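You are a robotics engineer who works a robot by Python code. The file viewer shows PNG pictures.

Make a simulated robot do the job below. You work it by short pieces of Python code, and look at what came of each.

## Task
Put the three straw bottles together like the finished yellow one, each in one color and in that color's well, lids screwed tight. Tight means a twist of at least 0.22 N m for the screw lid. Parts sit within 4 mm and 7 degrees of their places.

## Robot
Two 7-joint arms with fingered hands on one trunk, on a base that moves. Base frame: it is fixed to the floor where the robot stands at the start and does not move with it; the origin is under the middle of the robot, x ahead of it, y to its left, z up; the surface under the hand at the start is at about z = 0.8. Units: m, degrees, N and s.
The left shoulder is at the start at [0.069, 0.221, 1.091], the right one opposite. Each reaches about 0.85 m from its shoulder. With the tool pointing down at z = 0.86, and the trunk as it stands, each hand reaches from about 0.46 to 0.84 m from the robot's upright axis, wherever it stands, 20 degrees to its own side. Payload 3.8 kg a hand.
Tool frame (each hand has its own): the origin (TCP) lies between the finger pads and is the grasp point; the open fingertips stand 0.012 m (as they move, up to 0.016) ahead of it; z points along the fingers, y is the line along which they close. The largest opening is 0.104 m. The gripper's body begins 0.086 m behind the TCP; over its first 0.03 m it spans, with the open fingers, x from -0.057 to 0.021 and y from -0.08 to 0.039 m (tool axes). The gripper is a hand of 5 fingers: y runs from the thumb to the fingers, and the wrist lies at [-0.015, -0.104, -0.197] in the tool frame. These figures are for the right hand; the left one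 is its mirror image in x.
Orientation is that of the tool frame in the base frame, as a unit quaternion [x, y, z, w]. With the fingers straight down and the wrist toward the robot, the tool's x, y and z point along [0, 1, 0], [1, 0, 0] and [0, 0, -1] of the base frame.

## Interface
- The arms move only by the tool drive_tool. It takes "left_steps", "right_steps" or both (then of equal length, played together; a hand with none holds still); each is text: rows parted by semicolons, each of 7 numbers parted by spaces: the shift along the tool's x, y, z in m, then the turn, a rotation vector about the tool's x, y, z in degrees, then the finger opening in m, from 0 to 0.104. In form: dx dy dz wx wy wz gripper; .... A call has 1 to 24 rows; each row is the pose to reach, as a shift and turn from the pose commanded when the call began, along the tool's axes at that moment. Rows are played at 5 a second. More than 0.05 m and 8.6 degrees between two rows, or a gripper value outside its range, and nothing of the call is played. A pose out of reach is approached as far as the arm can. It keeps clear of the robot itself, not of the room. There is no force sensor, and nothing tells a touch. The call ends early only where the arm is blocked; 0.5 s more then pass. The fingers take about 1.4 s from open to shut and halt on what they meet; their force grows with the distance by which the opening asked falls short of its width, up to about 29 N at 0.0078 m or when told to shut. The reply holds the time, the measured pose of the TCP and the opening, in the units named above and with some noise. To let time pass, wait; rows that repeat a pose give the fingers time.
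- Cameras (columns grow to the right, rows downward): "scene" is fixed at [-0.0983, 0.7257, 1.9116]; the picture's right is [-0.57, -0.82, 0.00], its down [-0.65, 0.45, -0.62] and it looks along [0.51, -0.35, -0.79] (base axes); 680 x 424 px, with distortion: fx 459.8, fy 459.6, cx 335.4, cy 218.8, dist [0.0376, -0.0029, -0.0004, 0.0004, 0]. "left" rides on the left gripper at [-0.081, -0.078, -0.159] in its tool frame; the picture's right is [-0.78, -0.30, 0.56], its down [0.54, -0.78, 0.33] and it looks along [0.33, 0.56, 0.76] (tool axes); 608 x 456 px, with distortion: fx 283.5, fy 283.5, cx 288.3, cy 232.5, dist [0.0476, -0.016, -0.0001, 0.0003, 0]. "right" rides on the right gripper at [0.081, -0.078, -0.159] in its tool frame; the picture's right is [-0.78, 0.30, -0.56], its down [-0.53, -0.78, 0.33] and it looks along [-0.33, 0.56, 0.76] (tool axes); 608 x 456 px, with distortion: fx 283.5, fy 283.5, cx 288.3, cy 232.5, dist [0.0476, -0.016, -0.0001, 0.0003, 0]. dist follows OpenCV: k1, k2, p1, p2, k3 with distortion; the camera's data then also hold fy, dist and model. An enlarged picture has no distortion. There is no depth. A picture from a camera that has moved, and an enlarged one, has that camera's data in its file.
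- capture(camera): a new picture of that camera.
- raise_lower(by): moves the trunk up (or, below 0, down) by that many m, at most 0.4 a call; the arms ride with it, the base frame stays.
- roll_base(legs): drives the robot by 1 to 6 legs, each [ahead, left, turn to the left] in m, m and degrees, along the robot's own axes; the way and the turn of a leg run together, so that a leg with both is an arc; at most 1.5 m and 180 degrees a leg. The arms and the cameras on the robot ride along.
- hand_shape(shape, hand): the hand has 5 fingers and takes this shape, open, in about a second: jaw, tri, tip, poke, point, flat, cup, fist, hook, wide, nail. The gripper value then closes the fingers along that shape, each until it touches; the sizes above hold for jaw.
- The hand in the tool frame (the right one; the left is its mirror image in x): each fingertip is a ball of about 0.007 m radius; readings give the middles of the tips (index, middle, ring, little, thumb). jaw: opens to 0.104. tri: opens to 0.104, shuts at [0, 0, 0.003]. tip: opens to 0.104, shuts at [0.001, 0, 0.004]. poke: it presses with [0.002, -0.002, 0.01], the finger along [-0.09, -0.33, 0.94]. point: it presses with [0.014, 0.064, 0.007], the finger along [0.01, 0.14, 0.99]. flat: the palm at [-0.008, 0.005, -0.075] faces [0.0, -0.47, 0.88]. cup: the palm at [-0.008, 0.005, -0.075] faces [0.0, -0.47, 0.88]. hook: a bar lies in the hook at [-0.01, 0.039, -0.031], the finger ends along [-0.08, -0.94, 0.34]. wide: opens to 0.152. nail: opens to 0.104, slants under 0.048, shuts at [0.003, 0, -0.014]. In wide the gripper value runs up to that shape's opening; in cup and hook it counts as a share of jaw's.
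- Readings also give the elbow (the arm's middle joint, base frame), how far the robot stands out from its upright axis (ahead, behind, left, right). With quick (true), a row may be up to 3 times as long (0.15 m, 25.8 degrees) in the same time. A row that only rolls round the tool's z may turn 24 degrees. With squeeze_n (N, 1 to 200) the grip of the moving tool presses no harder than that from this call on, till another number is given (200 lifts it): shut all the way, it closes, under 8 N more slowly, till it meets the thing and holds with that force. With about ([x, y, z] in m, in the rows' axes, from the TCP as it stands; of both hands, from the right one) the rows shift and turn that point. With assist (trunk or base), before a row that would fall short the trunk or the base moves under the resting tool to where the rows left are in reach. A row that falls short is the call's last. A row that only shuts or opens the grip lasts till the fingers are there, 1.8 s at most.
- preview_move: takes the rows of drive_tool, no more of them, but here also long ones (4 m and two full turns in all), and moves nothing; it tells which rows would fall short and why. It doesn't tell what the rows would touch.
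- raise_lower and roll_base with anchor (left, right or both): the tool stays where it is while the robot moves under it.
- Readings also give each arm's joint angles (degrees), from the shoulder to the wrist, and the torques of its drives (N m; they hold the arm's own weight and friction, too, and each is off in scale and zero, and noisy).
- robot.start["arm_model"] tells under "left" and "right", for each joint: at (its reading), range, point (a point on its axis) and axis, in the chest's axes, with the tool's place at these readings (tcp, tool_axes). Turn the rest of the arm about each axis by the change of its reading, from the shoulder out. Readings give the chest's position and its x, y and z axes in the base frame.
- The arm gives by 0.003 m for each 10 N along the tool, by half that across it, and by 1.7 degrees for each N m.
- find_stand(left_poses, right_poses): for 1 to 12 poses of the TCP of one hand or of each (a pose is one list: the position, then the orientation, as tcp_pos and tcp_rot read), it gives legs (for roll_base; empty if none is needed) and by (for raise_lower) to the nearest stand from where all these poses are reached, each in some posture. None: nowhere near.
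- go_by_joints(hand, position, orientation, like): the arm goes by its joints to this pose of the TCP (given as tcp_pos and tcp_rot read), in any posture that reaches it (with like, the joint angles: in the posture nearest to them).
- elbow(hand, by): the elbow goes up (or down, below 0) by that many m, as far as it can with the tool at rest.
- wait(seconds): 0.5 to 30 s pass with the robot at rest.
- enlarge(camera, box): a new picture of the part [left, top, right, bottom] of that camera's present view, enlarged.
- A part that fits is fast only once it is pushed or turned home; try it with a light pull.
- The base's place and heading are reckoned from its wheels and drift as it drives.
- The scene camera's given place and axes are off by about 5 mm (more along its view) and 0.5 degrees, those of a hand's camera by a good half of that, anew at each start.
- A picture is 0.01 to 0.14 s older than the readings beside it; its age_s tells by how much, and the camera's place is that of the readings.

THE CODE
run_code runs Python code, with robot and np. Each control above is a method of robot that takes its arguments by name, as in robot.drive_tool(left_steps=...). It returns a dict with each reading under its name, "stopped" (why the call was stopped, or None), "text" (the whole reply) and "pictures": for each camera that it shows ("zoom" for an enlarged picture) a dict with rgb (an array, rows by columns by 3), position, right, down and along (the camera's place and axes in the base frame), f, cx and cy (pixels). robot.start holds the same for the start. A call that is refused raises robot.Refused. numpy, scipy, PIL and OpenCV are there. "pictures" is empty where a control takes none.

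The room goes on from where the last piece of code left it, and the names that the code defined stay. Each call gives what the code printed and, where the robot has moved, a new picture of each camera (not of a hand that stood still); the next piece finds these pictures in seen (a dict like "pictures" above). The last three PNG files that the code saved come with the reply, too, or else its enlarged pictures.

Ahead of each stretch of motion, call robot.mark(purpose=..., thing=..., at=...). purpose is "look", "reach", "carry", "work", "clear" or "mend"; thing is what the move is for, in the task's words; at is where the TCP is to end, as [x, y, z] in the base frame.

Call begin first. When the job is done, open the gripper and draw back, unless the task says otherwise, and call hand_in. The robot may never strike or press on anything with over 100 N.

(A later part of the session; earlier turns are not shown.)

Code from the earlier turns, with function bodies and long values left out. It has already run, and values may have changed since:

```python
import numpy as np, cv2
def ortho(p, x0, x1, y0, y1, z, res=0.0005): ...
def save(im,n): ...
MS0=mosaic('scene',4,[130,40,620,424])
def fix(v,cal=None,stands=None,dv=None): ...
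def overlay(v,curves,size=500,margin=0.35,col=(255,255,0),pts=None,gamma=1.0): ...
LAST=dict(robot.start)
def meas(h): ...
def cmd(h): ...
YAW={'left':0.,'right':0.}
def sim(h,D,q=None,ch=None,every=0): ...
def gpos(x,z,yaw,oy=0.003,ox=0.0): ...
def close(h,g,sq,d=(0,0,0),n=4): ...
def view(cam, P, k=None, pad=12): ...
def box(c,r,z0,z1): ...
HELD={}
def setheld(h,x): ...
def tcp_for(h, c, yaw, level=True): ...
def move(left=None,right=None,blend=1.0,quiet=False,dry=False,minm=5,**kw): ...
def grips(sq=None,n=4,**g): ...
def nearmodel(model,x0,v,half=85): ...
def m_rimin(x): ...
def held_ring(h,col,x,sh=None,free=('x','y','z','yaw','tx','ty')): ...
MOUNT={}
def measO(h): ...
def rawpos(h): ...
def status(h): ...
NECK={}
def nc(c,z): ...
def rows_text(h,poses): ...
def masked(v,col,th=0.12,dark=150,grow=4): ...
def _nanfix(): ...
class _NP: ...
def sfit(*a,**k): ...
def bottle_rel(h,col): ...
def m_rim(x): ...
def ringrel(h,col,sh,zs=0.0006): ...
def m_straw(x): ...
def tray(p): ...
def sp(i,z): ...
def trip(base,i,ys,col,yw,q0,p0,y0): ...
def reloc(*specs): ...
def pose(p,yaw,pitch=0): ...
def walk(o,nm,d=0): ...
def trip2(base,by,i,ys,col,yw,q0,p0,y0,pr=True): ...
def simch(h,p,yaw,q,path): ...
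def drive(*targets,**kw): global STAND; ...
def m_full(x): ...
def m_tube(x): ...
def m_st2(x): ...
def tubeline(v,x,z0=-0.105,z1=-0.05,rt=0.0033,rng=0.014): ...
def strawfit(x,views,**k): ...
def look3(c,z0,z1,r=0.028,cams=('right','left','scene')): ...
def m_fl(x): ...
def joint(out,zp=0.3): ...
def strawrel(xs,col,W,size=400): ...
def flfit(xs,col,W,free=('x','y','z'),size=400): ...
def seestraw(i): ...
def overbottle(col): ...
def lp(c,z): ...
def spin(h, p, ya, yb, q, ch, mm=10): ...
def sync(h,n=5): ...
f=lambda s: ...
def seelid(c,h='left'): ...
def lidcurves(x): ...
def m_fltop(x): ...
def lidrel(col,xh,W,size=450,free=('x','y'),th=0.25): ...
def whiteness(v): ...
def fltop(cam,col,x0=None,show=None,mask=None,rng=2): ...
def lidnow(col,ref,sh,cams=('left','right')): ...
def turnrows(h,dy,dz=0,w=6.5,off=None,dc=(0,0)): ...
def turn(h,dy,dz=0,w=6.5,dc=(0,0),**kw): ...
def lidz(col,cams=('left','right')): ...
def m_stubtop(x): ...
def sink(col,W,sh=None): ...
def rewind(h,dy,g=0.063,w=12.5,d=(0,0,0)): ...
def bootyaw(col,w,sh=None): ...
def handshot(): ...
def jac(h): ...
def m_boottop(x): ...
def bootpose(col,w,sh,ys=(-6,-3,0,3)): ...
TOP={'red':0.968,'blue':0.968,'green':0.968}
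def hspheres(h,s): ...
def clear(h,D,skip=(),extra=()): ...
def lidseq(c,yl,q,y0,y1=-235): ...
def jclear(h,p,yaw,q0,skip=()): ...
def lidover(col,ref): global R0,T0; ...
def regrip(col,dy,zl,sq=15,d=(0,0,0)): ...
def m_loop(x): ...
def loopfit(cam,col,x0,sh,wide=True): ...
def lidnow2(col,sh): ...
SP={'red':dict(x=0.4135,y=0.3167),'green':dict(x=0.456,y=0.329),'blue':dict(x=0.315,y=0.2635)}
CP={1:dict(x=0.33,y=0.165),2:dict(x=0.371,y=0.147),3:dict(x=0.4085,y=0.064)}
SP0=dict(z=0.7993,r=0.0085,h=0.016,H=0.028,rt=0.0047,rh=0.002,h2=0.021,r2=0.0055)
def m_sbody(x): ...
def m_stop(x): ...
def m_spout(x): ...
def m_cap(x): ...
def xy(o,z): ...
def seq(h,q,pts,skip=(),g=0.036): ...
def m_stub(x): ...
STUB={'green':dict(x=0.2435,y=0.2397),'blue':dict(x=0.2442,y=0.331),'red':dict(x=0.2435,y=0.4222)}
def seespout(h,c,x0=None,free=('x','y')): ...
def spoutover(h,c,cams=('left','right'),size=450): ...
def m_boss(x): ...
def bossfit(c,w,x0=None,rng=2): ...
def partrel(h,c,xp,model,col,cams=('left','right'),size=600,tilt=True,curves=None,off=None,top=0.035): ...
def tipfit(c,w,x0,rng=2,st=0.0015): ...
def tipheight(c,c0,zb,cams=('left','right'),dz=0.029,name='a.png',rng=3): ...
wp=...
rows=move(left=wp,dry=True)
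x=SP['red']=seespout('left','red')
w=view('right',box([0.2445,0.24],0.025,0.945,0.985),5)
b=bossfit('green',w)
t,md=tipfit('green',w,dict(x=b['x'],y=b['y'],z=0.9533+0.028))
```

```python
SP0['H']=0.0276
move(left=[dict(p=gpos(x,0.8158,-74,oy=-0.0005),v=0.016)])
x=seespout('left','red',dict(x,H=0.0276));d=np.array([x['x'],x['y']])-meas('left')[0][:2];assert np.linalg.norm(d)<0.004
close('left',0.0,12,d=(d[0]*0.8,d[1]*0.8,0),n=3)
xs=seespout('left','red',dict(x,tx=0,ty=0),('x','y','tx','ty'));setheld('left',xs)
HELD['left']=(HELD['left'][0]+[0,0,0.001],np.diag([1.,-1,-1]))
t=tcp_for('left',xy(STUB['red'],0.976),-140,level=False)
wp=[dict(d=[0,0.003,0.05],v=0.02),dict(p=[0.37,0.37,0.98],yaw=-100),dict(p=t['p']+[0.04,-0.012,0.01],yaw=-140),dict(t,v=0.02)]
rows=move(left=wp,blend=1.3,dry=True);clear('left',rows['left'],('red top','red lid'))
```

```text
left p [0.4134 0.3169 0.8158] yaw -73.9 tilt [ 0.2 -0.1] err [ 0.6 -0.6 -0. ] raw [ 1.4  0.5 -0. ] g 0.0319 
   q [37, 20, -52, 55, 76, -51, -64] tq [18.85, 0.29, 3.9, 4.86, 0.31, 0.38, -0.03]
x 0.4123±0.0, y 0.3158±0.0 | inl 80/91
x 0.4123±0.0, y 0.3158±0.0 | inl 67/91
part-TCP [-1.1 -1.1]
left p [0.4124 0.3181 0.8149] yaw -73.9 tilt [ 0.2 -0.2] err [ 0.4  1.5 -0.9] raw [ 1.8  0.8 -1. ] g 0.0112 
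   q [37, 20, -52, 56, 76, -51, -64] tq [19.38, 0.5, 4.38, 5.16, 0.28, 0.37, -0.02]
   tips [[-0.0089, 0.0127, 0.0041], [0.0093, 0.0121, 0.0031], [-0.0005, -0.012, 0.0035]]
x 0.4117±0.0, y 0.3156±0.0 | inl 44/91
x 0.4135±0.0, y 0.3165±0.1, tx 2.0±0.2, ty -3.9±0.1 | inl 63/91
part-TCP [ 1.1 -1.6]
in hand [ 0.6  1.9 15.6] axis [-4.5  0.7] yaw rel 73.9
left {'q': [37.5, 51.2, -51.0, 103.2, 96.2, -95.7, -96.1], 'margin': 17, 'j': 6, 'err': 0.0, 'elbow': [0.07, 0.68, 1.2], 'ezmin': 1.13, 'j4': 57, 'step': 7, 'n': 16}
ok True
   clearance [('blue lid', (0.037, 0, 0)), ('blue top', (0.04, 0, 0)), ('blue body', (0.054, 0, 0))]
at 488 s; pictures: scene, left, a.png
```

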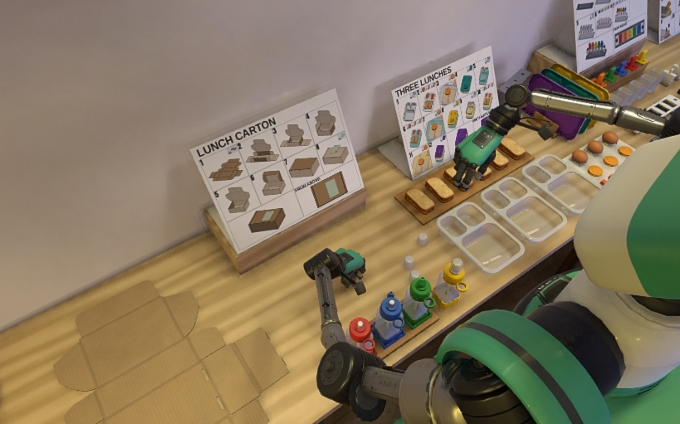

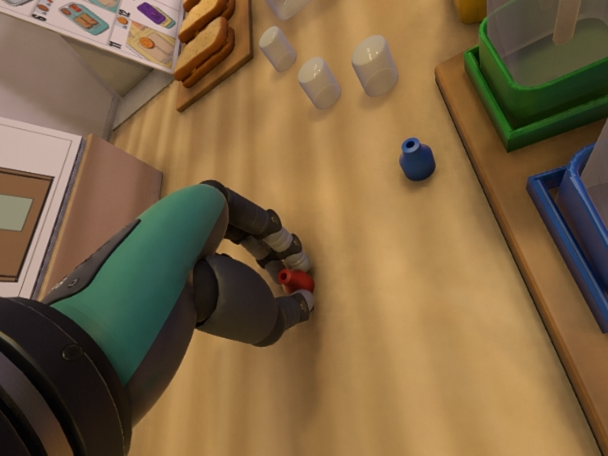

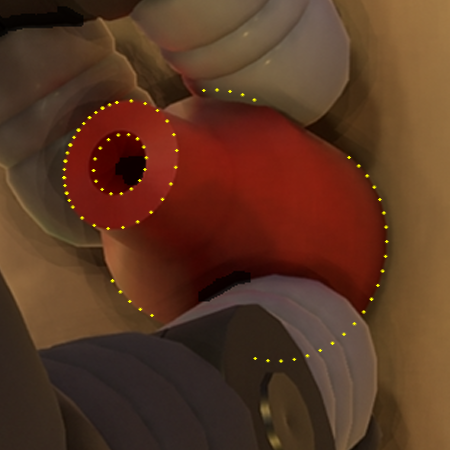

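```python
setheld('left',xs);HELD['left']=(HELD['left'][0]+[0,0,0.0012],HELD['left'][1])
robot.mark(purpose='carry',thing='red spout to the red bottle',at=[0.2435,0.422,0.97])
t=tcp_for('left',xy(STUB['red'],0.976),-140,level=True)
wp=[dict(d=[0,0.003,0.05],v=0.02),dict(p=[0.37,0.37,0.98],yaw=-100),dict(t,p=t['p']+[0.04,-0.012,0.01]),dict(t,v=0.02)]
move(left=wp,blend=1.3)
s,zb,A=partrel('left','red',xs,m_spout,'red')
```

```text
in hand [ 0.6  1.9 15.6] axis [-4.5  0.7] yaw rel 73.9
left p [0.2454 0.4237 0.9937] yaw -139.9 tilt [-0.4 -4.4] err [-0.2  0.7  0.9] raw [-0.8 -0.7  0.9] g 0.012 
   q [40, 49, -54, 100, 96, -99, -93] tq [15.25, 3.38, 5.74, 3.15, 0.48, -0.16, -0.07]
left
x 0.2435±0.1, y 0.4221±0.1, tx -0.0±0.1, ty -0.2±0.2 | inl 48/91
x 0.2438±0.0, y 0.4199±0.0 | inl 53/110
    [ 0.27 -1.72] [-0.1  -0.57]
right
x 0.2433±0.1, y 0.4215±0.3, tx -0.0±0.7, ty 0.2±0.3 | inl 28/91
x 0.2436±0.0, y 0.4209±0.1 | inl 84/110
    [ 0.31 -0.29] [-0.17  2.1 ]
joint: shift mm [ 0.36 -1.41] held higher by -0.53
bottom z 0.9764
at 491 s; pictures: scene, left, a.png
```

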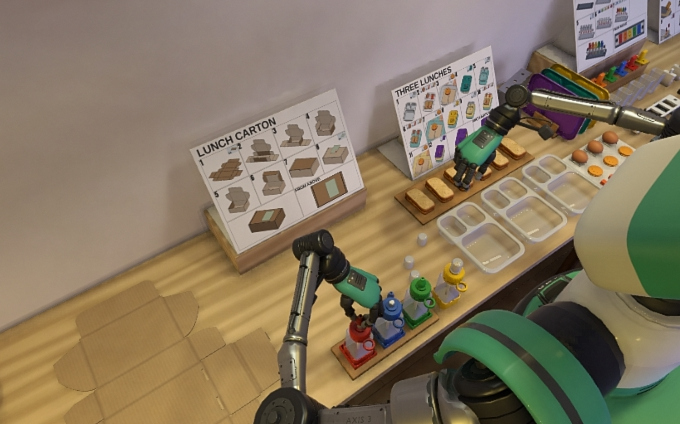

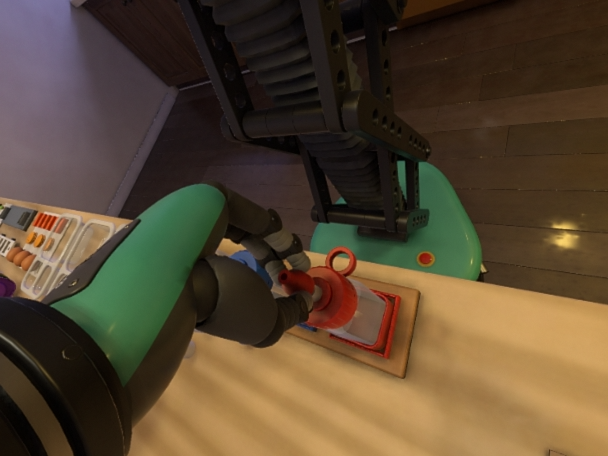

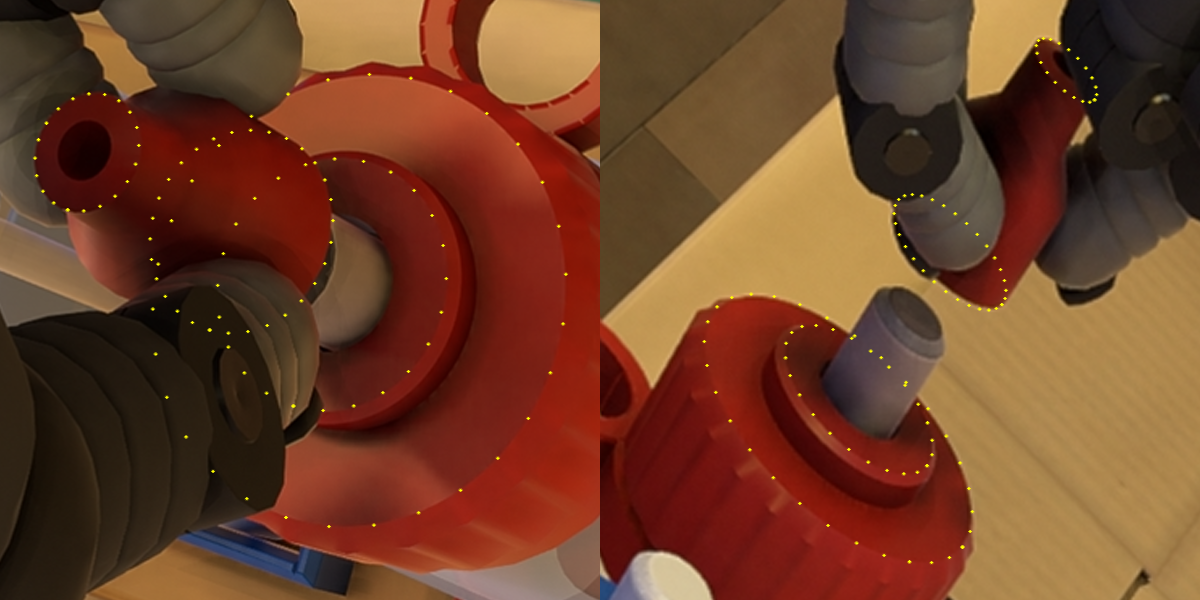

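```python
robot.mark(purpose='work',thing='push the red spout on',at=[0.2445,0.421,0.97])
move(left=[dict(d=[0.0003,-0.0014,-0.003],v=0.003),dict(d=[0,0,-0.0225],v=0.003)])
print(LAST['left_fingertips'])
h=tipheight('red',[0.2437,0.4205],0.9533,dz=0.030)
```

```text
left p [0.2445 0.4226 0.9697] yaw -139.8 tilt [-0.6 -4.4] err [-1.3  1.   2.5] raw [-0.8  0.2  2.1] g 0.0118 
   q [39, 48, -55, 98, 94, -97, -96] tq [12.13, 5.02, 4.99, 2.38, 0.01, 0.0, -0.25]
[[-0.0076, 0.0131, 0.0043], [0.0093, 0.0117, 0.003], [0.0251, -0.0049, -0.066], [0.0375, -0.0053, -0.0708], [-0.0017, -0.0119, 0.0023]]
x 0.2423±0.0, y 0.4209±0.0 | inl 42/110
x 0.2422±0.0, y 0.4224±0.0 | inl 34/52
left [ 0.15 -1.52] [-0.13 -0.68]
x 0.2431±0.0, y 0.4219±0.1 | inl 64/110
x 0.2433±0.1, y 0.4194±0.1 | inl 24/52
right [-0.13  2.49] [-0.17  2.15]
joint: shift mm [ 0.22 -0.55] held higher by -1.41
red tip above boss 28.6 mm
at 494 s; pictures: scene, left, a.png
```

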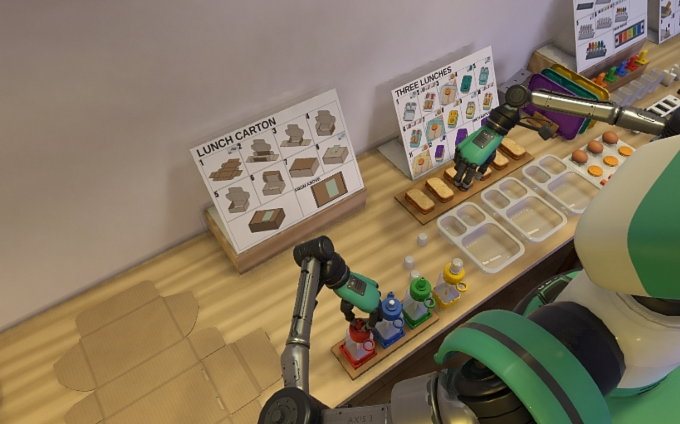

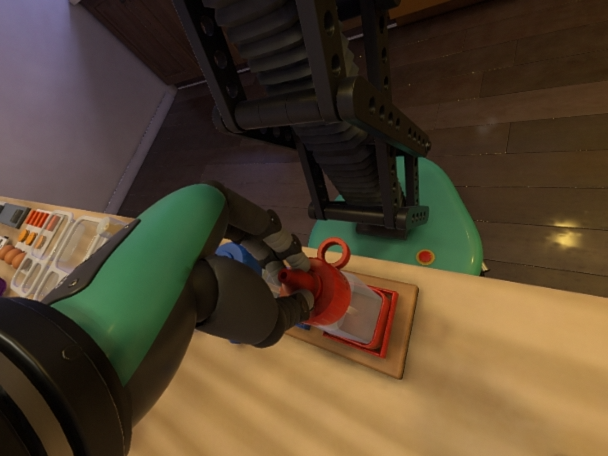

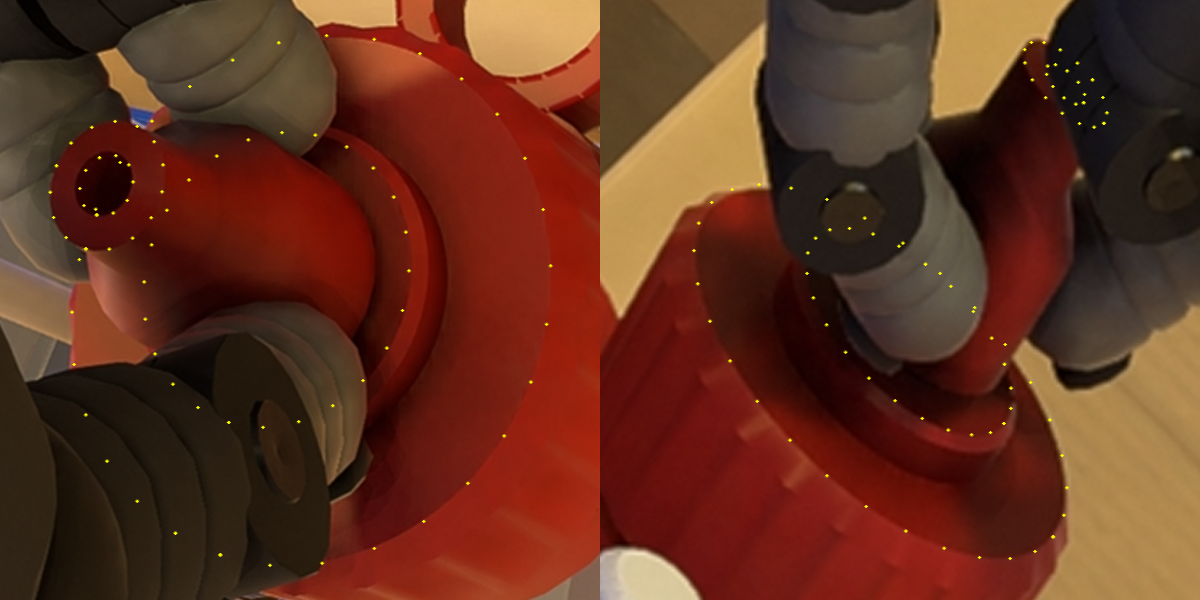

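```python
move(left=[dict(d=[0,0,-0.0038],v=0.0015)])
print(LAST['left_fingertips'])
h=tipheight('red',[0.243,0.4212],0.9533,dz=0.028)
```

```text
left p [0.2448 0.4214 0.9666] yaw -139.9 tilt [-0.5 -4.3] err [-1.  -0.2  3.2] raw [0.1 0.1 4.9] g 0.0119 
   q [39, 47, -55, 97, 94, -97, -96] tq [10.93, 4.16, 3.57, 0.88, -0.59, 0.35, -0.29]
[[-0.0076, 0.0131, 0.0043], [0.0093, 0.0117, 0.003], [0.0251, -0.0049, -0.066], [0.0375, -0.0053, -0.0708], [-0.0017, -0.0119, 0.0023]]
x 0.2425±0.0, y 0.4202±0.0 | inl 31/110
x 0.2424±0.0, y 0.4215±0.0 | inl 39/52
left [ 0.11 -1.33] [-0.13 -0.69]
x 0.2440±0.0, y 0.4250±0.1 | inl 62/110
x 0.2451±0.1, y 0.4262±0.1 | inl 23/52
right [-1.09 -1.18] [-0.16  2.15]
joint: shift mm [-0.48 -1.3 ] held higher by -0.06
red tip above boss 27.9 mm
at 495 s; pictures: scene, a.png
```

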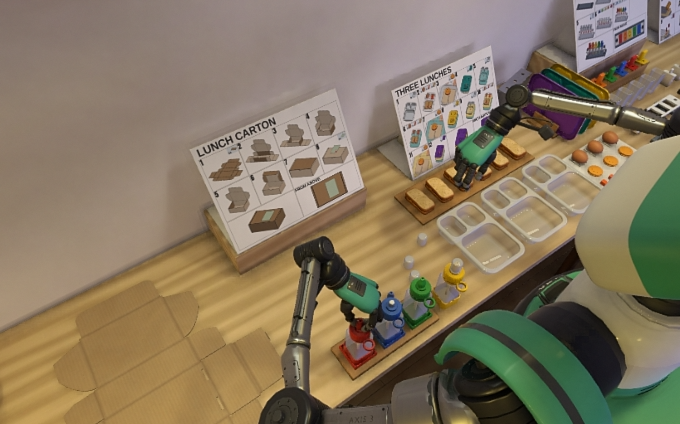

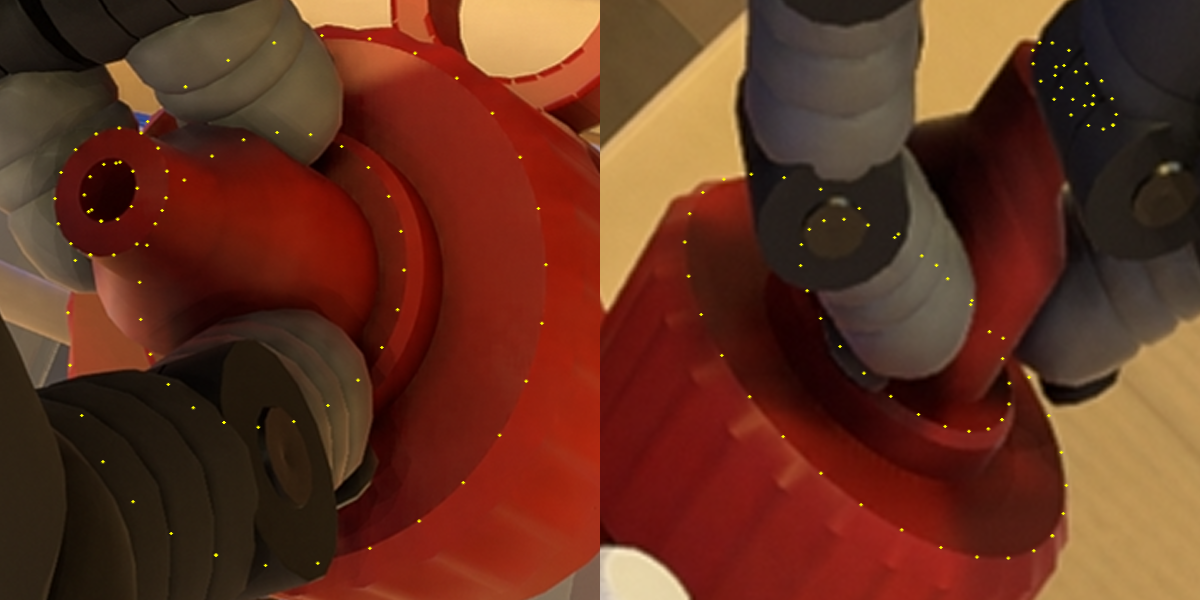

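```python
robot.mark(purpose='clear',thing='red spout',at=[0.41,0.5,1.03])
move(left=[dict(d=[0,0,0.0035],v=0.003)],quiet=True)
grips(left=0.034,n=2)
TOP['red']=0.982
wp=[dict(d=[0,0,0.045],v=0.015),dict(p=[0.29,0.445,1.025],tilt=(0,0),g=0.036),dict(p=[0.41,0.50,1.03],yaw=-135)]
move(left=wp)
for c in('red','green'): tipheight(c,[NECK[c]['x'],NECK[c]['y']],0.9533,dz=0.028,name=c+'.png')
```

```text
left p [0.2466 0.4228 0.9661] yaw -139.9 tilt [-0.5 -4.5] err [ 0.8  1.1 -0.9] raw [ 1.2  0.4 -0.4] g 0.0356 
   q [39, 47, -55, 97, 94, -97, -96] tq [15.41, 3.2, 5.88, 3.64, 0.42, -0.18, -0.05]
left p [0.4103 0.5014 1.0284] yaw -135.2 tilt [ 0.1 -0.1] err [ 0.3  1.4 -1.6] raw [ 0.4 -0.8 -2.7] g 0.0357 
   q [61, 33, -52, 52, 90, -110, -118] tq [22.37, 2.3, 5.05, 2.7, 0.39, -0.34, -0.14]
x 0.2436±0.0, y 0.4203±0.0 | inl 71/110
x 0.2439±0.0, y 0.4213±0.0 | inl 25/52
left [-0.29 -0.99] [-0.79 -0.92]
x 0.2445±0.0, y 0.4228±0.1 | inl 77/110
x 0.2446±0.1, y 0.4221±0.1 | inl 31/52
right [-0.03  0.66] [-0.16  2.14]
joint: shift mm [ 0.1  -0.49] held higher by -0.53
red tip above boss 27.5 mm
x 0.2439±0.0, y 0.2376±0.1 | inl 74/110
x 0.2453±0.1, y 0.2378±0.1 | inl 29/52
left [-1.39 -0.14] [-0.79 -1.8 ]
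x 0.2448±0.0, y 0.2398±0.0 | inl 69/110
x 0.2462±0.0, y 0.2396±0.1 | inl 38/52
right [-1.38  0.25] [-0.16  1.37]
joint: shift mm [-1.33  0.08] held higher by -0.12
green tip above boss 27.9 mm
at 502 s; pictures: scene, left, red.png, green.png
```

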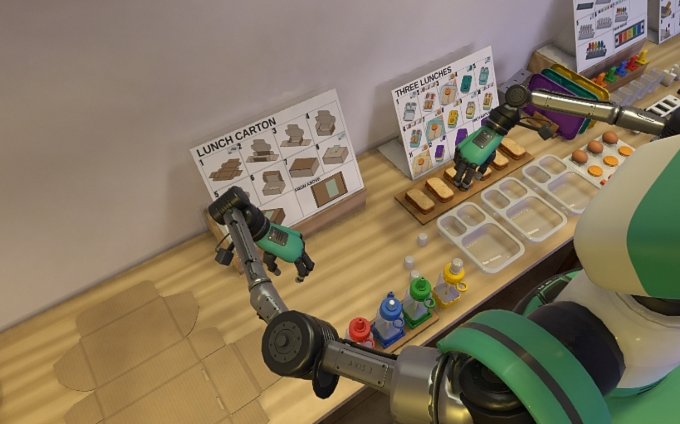

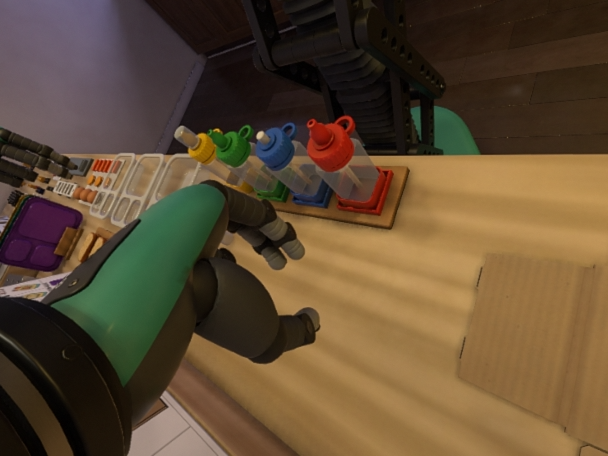

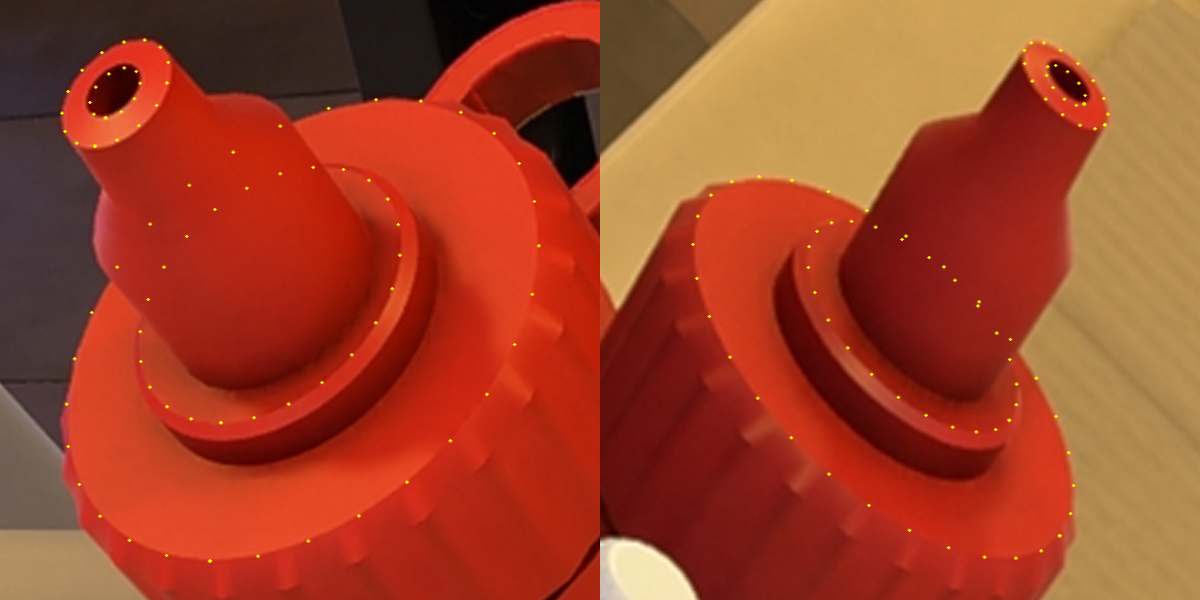

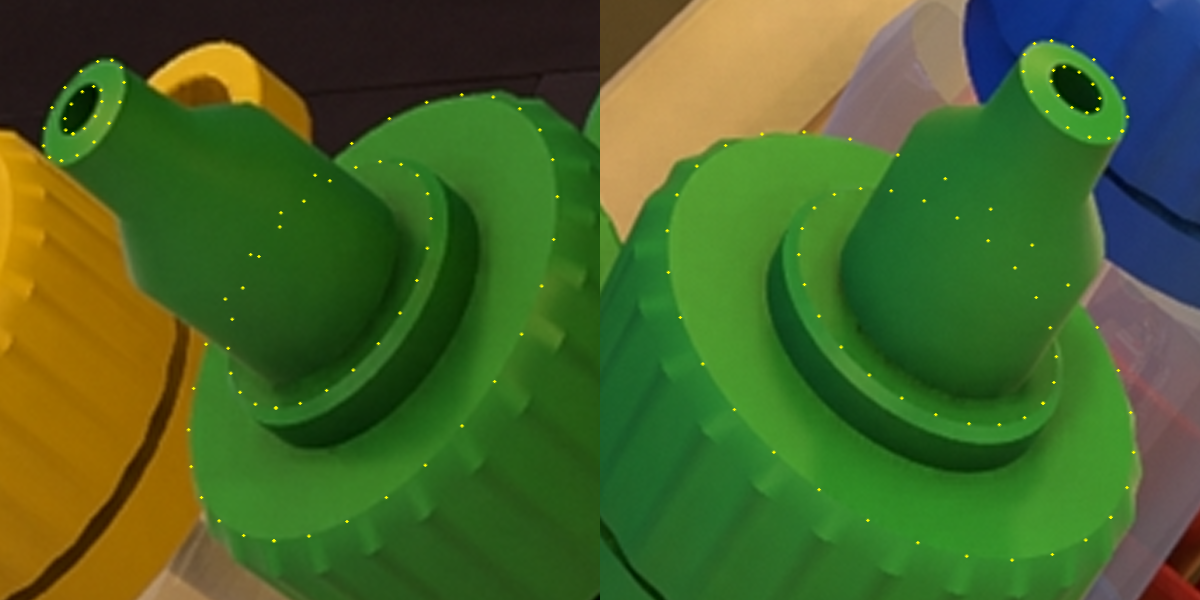

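```python
for c,(x_,y_) in dict(red=(0.2442,0.4212),green=(0.2448,0.2392)).items(): NECK[c].update(x=x_,y=y_)
w=view('right',box([0.39,0.09],0.11,0.8,0.84),3);V=fix(w)
im=ortho(V,0.27,0.52,-0.04,0.21,0.8315,0.0004).copy()
for k,o in CP.items(): cv2.circle(im,(int((0.21-o['y'])/0.0004),int((0.52-o['x'])/0.0004)),int(0.04/0.0004),(255,255,0),1)
V2=fix(MS0);im2=ortho(V2,0.27,0.52,-0.04,0.21,0.8315,0.0004)
save(np.hstack([im,im2]),'a.png')
def ltraj2(pts):
    out=[]
    for a,b in zip(pts[:-1],pts[1:]):
        A=np.r_[a[0],a[1],0,a[2] if len(a)>2 else 0,0];Bb=np.r_[b[0],b[1],0,b[2] if len(b)>2 else 0,0]
        n=int(max(np.linalg.norm(A[:3]-Bb[:3])/0.02,abs(A[3]-Bb[3])/7.8))+1;out.append(np.linspace(A,Bb,n+1)[1:])
    return np.vstack(out)
def seq(h,q,pts,skip=(),g=0.036,extra=()):
    D=ltraj2(pts);D[:,6]=g;s=sim(h,D,q);print(f(s));clear(h,D,skip,extra);return s['q']
EC=[('cap%d'%k,o['x'],o['y'],0.0135,0.833) for k,o in CP.items()]
q=LAST['right_joint angles'];b=SP['blue']
q=seq('right',q,[(meas('right')[0],92),([0.345,0.2,1.0],115,8),(xy(b,0.9)+[0.01,0,0],115,8),(xy(b,0.816),115,8),(xy(b,0.9)+[0.01,0,0],115,8),([0.325,0.27,1.0],110,4)],g=0.032,extra=EC)
q=seq('right',q,[([0.325,0.27,1.0],110,4),(nc('blue',1.0),100),(nc('blue',0.966),100),(nc('blue',1.025),100)],('blue top','blue lid'),g=0.032)
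for k,yw,c,yp in((2,88,'red',80),(1,112,'blue',100),(3,60,'green',100)):
    TOP['blue']=0.982
    q=seq('right',q,[([0.27,0.3,1.03],100),([0.35,0.2,1.02],yw),(xy(CP[k],0.9),yw),(xy(CP[k],0.824),yw),(xy(CP[k],0.9),yw),([0.35,0.22,1.02],yp)],g=0.045,extra=[e for e in EC if e[0]!='cap%d'%k]);EC=[e for e in EC if e[0]!='cap%d'%k]
    q=seq('right',q,[([0.35,0.22,1.02],yp),(nc(c,1.022)+[0.05,-0.02,0],yp),(nc(c,1.02),yp),(nc(c,0.975),yp),(nc(c,1.03),yp)],(c+' top',c+' lid'),g=0.042)
TOP['blue']=0.968
```

```text
m28 j2 e0.000 j4 39 st 5 ez 1.18 q[70, 24, -87, 80, 107, -65, -63]
   clearance [('green body', (0.017, 21, 10)), ('blue body', (0.027, 21, 12)), ('yellow cap', (0.028, 21, 0))]
m40 j4 e0.000 j4 85 st 7 ez 1.24 q[73, 26, -93, 104, 89, -50, -29]
   clearance [('blue body', (0.032, 7, 10)), ('red lid', (0.032, 7, 11)), ('red top', (0.034, 7, 13))]
m42 j4 e0.000 j4 62 st 5 ez 1.19 q[72, 40, -89, 98, 92, -48, -30]
   clearance [('cap1', (0.015, 17, 10)), ('blue top', (0.035, 0, 10)), ('cap3', (0.038, 17, 9))]
m34 j2 e0.000 j4 92 st 4 ez 1.24 q[74, 12, -94, 100, 66, -49, 11]
   clearance [('blue lid', (0.033, 15, 8)), ('blue top', (0.034, 15, 9)), ('red body', (0.041, 15, 10))]
m43 j4 e0.000 j4 62 st 6 ez 1.19 q[74, 35, -90, 88, 109, -57, -58]
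   clearance [('green body', (0.024, 20, 12)), ('yellow', (0.034, 17, 3)), ('green lid', (0.034, 22, 12))]
m39 j4 e0.000 j4 90 st 4 ez 1.26 q[78, 26, -97, 105, 92, -47, -28]
   clearance [('red lid', (0.031, 11, 11)), ('red top', (0.032, 11, 13)), ('green lid', (0.034, 11, 8))]
m37 j4 e0.000 j4 65 st 6 ez 1.20 q[74, 35, -90, 88, 109, -57, -58]
   clearance [('blue top', (0.036, 0, 10)), ('green top', (0.042, 0, 8)), ('blue lid', (0.063, 0, 10))]
m31 j4 e0.000 j4 93 st 5 ez 1.26 q[76, 43, -95, 113, 97, -50, -39]
   clearance [('blue lid', (0.032, 8, 11)), ('blue top', (0.034, 8, 13)), ('green body', (0.041, 8, 10))]
at 502 s; pictures: a.png
```

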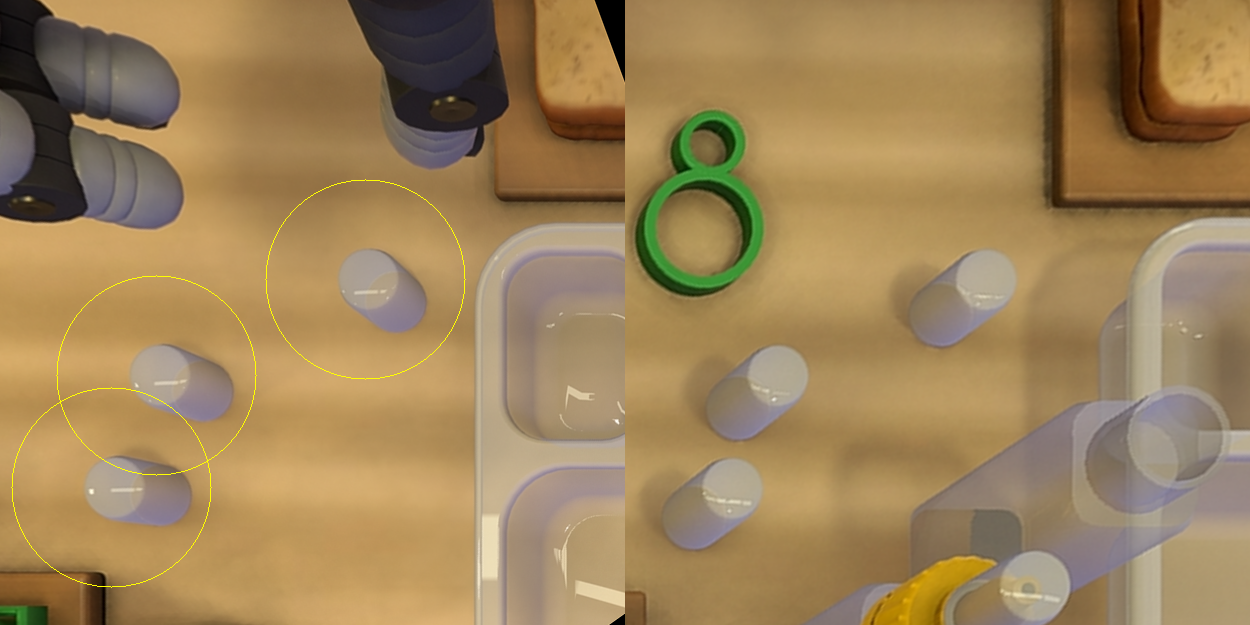

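```python
robot.mark(purpose='reach',thing='blue spout',at=[0.318,0.255,0.816])
b=SP['blue']
wp=[dict(p=[0.345,0.19,0.99],yaw=115,tilt=(0,7),g=0.032),dict(p=xy(b,0.91)+[0.008,-0.004,0]),dict(p=xy(b,0.862)+[0.001,0,0],v=0.025)]
rows=move(right=wp,dry=True);clear('right',rows['right'])
move(right=wp,squeeze_n=12)
x=SP['blue']=seespout('right','blue',dict(b,H=0.0276))
```

```text
right {'q': [58.7, 13.2, -90.6, 55.0, 109.3, -64.8, -84.7], 'margin': 36, 'j': 2, 'err': 0.0, 'elbow': [0.17, -0.02, 1.2], 'ezmin': 1.2, 'j4': 55, 'step': 7, 'n': 12}
ok True
   clearance [('green body', (0.018, 11, 10)), ('blue body', (0.028, 11, 12)), ('green lid', (0.029, 11, 10))]
right p [0.3186 0.2584 0.8607] yaw 115.2 tilt [0.1 6.9] err [-0.3  3.6 -1.3] raw [ 0.2  4.3 -1.3] g 0.0316 
   q [58, 13, -90, 55, 108, -65, -84] tq [17.96, -0.31, 4.33, 1.49, 0.74, -0.12, 0.1]
x 0.3179±0.0, y 0.2541±0.0 | inl 82/91
x 0.3178±0.0, y 0.2541±0.0 | inl 64/91
part-TCP [-0.7 -4.3]
at 504 s; pictures: scene, right, a.png
```

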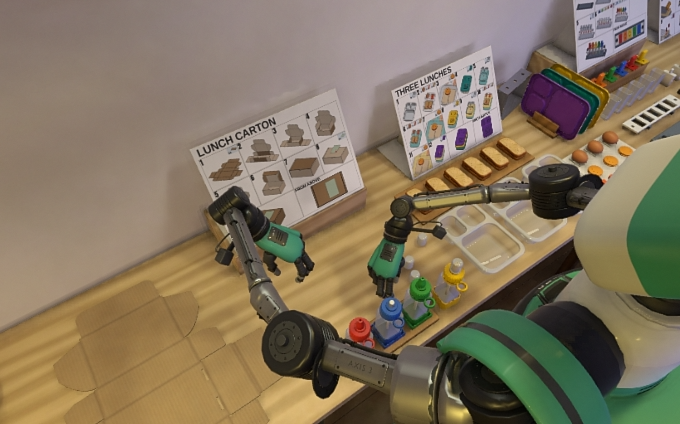

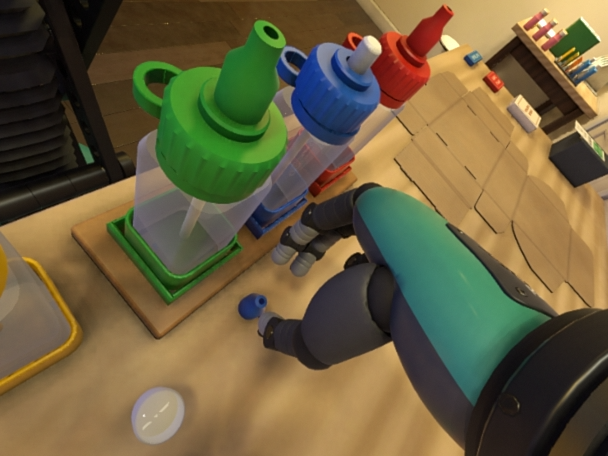

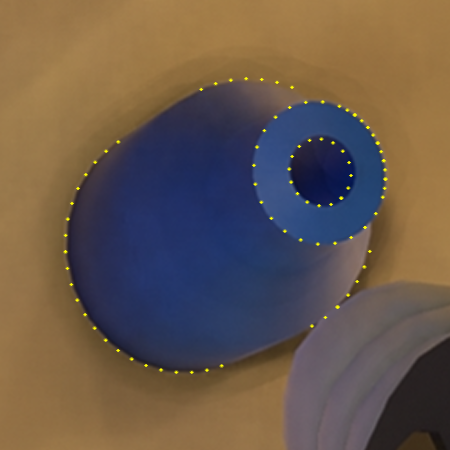

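```python
w=view('right',box([0.30,0.26],0.04,0.8,0.815),3);V=fix(w)
im=ortho(V,0.26,0.35,0.21,0.31,0.8100,0.00015).copy()
for xx in(0.28,0.285,0.29,0.295,0.30): cv2.line(im,(0,int((0.35-xx)/0.00015)),(25,int((0.35-xx)/0.00015)),(255,255,0),1);cv2.putText(im,'%.3f'%xx,(28,int((0.35-xx)/0.00015)+4),0,0.4,(255,255,0))
save(im,'a.png')
```

```text
at 504 s; pictures: a.png
```

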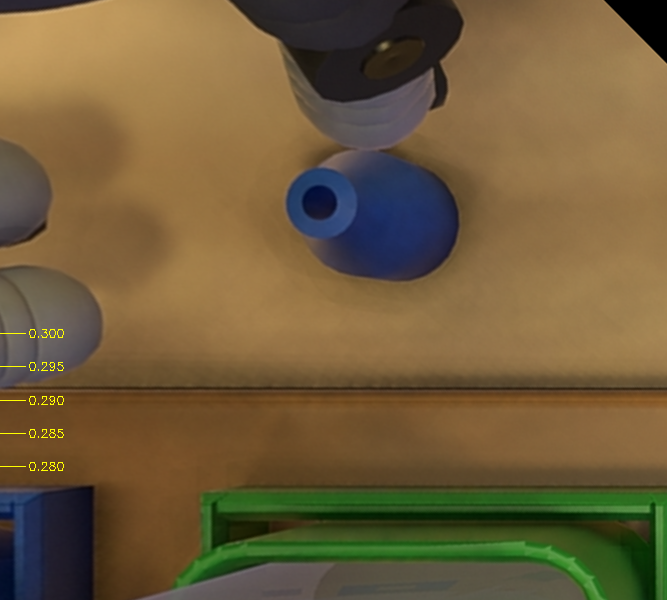

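```python
e=meas('right')[0]-cmd('right')[0];e[2]=0
move(right=[dict(p=gpos(x,0.845,112,oy=-0.0005)-e*0.9+[0.0015,0,0],yaw=112,g=0.027,v=0.012),dict(d=[0,0,-0.0285],v=0.012)])
x=seespout('right','blue',x);d=np.array([x['x'],x['y']])-meas('right')[0][:2];assert np.linalg.norm(d)<0.004
close('right',0.0,12,d=(d[0]*0.8,d[1]*0.8,0),n=3)
xs=seespout('right','blue',dict(x,tx=0,ty=0),('x','y','tx','ty'));setheld('right',xs)
```

```text
right p [0.3205 0.2539 0.8168] yaw 112.0 tilt [-0.3  7.1] err [0.7 3.5 0.3] raw [ 1.4  1.9 -0.9] g 0.0259 
   q [55, 8, -90, 43, 111, -63, -91] tq [17.65, -1.05, 2.77, 1.54, 0.72, -0.21, 0.18]
x 0.3180±0.0, y 0.2553±0.0 | inl 86/91
x 0.3180±0.0, y 0.2553±0.0 | inl 78/91
part-TCP [-2.5  1.5]
right p [0.3179 0.2535 0.8168] yaw 112.0 tilt [-0.1  7. ] err [0.1 1.9 0.3] raw [0.3 0.9 1.7] g 0.0153 
   q [55, 9, -90, 45, 110, -62, -90] tq [16.72, -0.62, 2.47, 1.34, 0.71, -0.18, 0.22]
   tips [[0.0087, 0.012, 0.0027], [-0.0085, 0.0142, 0.0025], [0.0011, -0.0122, 0.0017]]
x 0.3167±0.0, y 0.2536±0.0 | inl 62/91
x 0.3168±0.0, y 0.2542±0.1, tx 1.4±0.1, ty -0.3±0.1 | inl 62/91
part-TCP [-1.2  0.7]
in hand [-1.3  1.1 17.5] axis [ 7.8 -1.1] yaw rel -112.0
at 508 s; pictures: scene, right, a.png
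```

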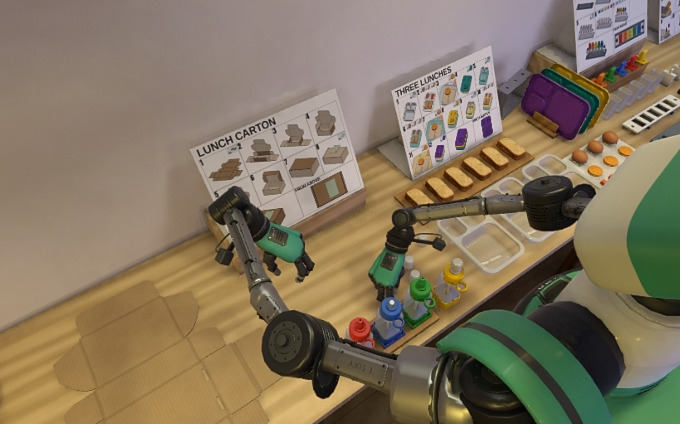

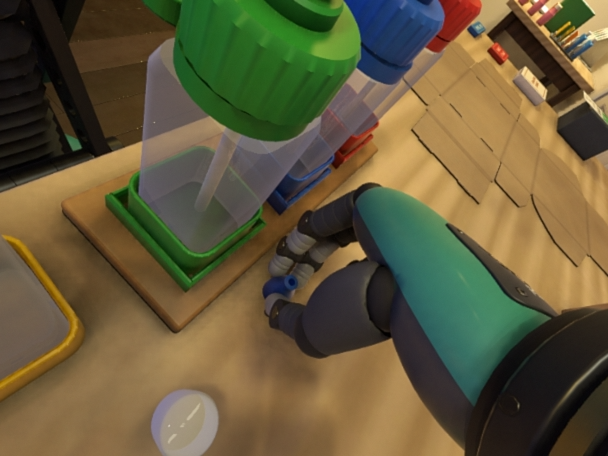

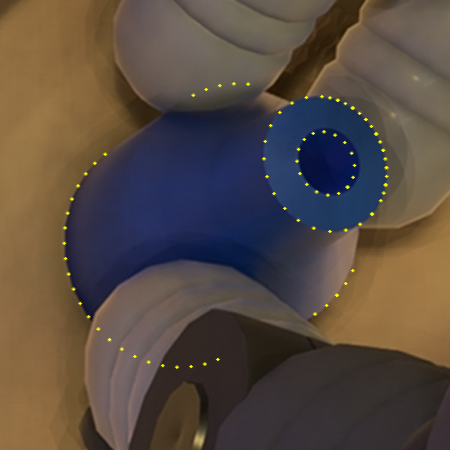

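```python
robot.mark(purpose='carry',thing='blue spout to the blue bottle',at=[0.244,0.331,0.97])
HELD['right']=(HELD['right'][0]+[0,0,0.0008],HELD['right'][1])
t=tcp_for('right',xy(STUB['blue'],0.976),138,level=True);t['p']=t['p']-[0,0.002,0]
wp=[dict(d=[0.006,0,0.05],v=0.02),dict(p=[0.335,0.27,0.99],yaw=120),dict(t,p=t['p']+[0.04,-0.015,0.012]),dict(t,v=0.02)]
rows=move(right=wp,blend=1.2,dry=True);clear('right',rows['right'],('blue top','blue lid'))
move(right=wp,blend=1.2)
s,zb,A=partrel('right','blue',xs,m_spout,'blue',cams=('right','left'))
```

```text
right {'q': [70.6, 8.8, -91.4, 75.9, 109.2, -77.5, -74.8], 'margin': 31, 'j': 2, 'err': 0.0, 'elbow': [0.2, 0.01, 1.25], 'ezmin': 1.18, 'j4': 47, 'step': 4, 'n': 13}
ok True
   clearance [('green body', (0.017, 0, 10)), ('yellow cap', (0.022, 0, 0)), ('green lid', (0.028, 0, 10))]
right p [0.2455 0.3338 0.9974] yaw 138.0 tilt [0.8 7.9] err [-0.   4.4  3.1] raw [-0.6  3.3  2.7] g 0.0128 
   q [71, 8, -92, 76, 110, -77, -75] tq [17.36, -1.75, 5.83, 0.88, 0.82, -0.02, 0.19]
right
x 0.2441±0.1, y 0.3345±0.0, tx 3.5±0.1, ty 1.1±0.1 | inl 56/91
x 0.2451±0.0, y 0.3319±0.0 | inl 37/110
    [ 1.92 -2.58] [-0.09  0.51]
left
x 0.2436±0.1, y 0.3356±0.2, tx -0.5±0.6, ty -0.7±0.3 | inl 26/91
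x 0.2428±0.0, y 0.3294±0.0 | inl 74/110
    [ 0.27 -6.17] [-0.79 -1.32]
joint: shift mm [ 1.98 -3.56] held higher by -1.99
bottom z 0.9771
at 511 s; pictures: scene, right, a.png
```

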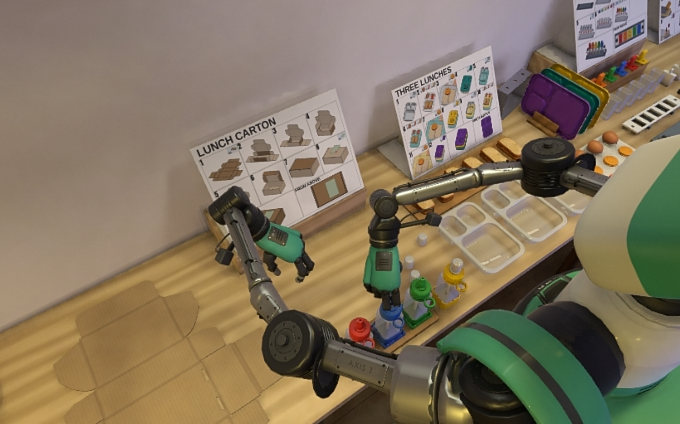

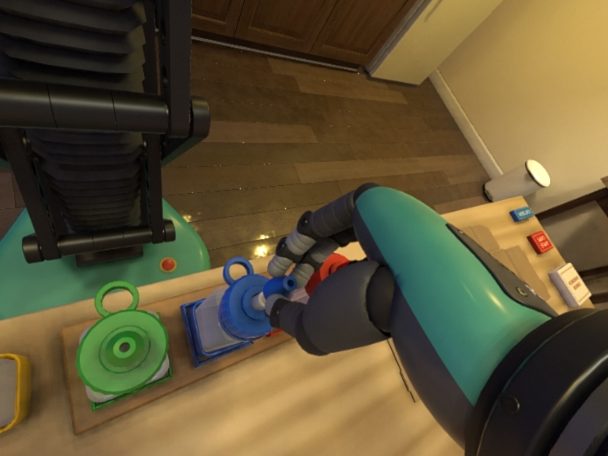

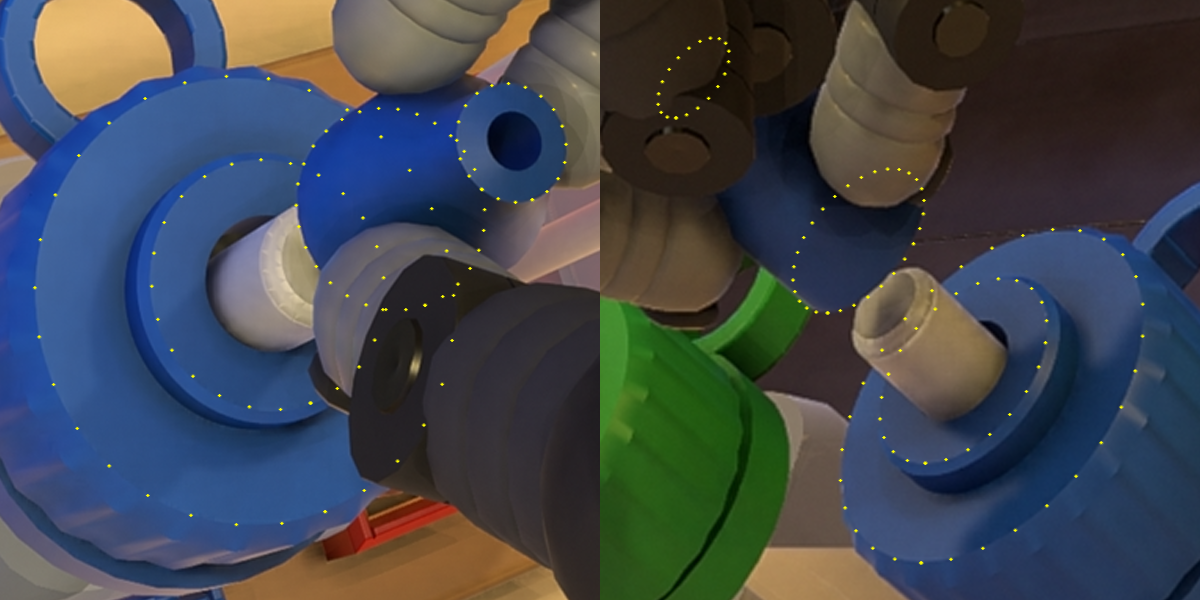

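```python
def align(h,a,s,zb,dz,level=True):
    # a: own-camera fit of the held part; s: joint shift; moves the part's base by s and dz, levelled
    V=seen[h] if False else None
    p,R=meas(h);cam=p+R@MOUNT[h][0];k=(xy(a,0)[:2]-cam[:2])/(cam[2]-a['z'])
    a=dict(a,x=a['x']-k[0]*(zb-a['z']),y=a['y']-k[1]*(zb-a['z']),z=zb);setheld(h,a)
    pc,Rc=cmd(h);base=pc+Rc@HELD[h][0];t=tcp_for(h,base+[s[0],s[1],dz],YAW[h],level)
    if not level: t=dict(p=pc+[s[0],s[1],dz])
    return t
t=align('right',dict(A[0][0],tx=3.2,ty=0.9),s,zb,-0.0055);print(t)
move(right=[dict(t,v=0.002,w=1.2)])
s,zb,A=partrel('right','blue',xs,m_spout,'blue',cams=('right','left'))
```

```text
in hand [-3.   2.6 20. ] axis [ 9.6 -3.6] yaw rel -112.0
{'p': array([0.2473, 0.3269, 0.9889]), 'yaw': np.float64(138.37899647188033), 'tilt': (np.float64(3.6104178403210616), np.float64(9.644967167234253))}
right p [0.2481 0.3297 0.9902] yaw 138.6 tilt [3.3 9.6] err [0.9 2.7 1.3] raw [0.7 2.5 2.6] g 0.0128 
   q [72, 7, -93, 74, 109, -79, -74] tq [17.23, -1.83, 5.35, 0.63, 0.73, -0.07, 0.1]
right
x 0.2467±0.1, y 0.3302±0.1, tx -0.2±0.1, ty 0.6±0.2 | inl 43/91
x 0.2454±0.0, y 0.3304±0.0 | inl 29/110
    [-0.34  0.24] [-0.08  0.44]
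left
x 0.2440±0.1, y 0.3283±0.1, tx -5.1±0.5, ty 3.1±0.2 | inl 26/91
x 0.2431±0.0, y 0.3302±0.0 | inl 75/110
    [0.16 1.95] [-0.76 -1.3 ]
joint: shift mm [-0.48  0.69] held higher by 0.94
bottom z 0.9708
at 512 s; pictures: scene, right, a.png
```

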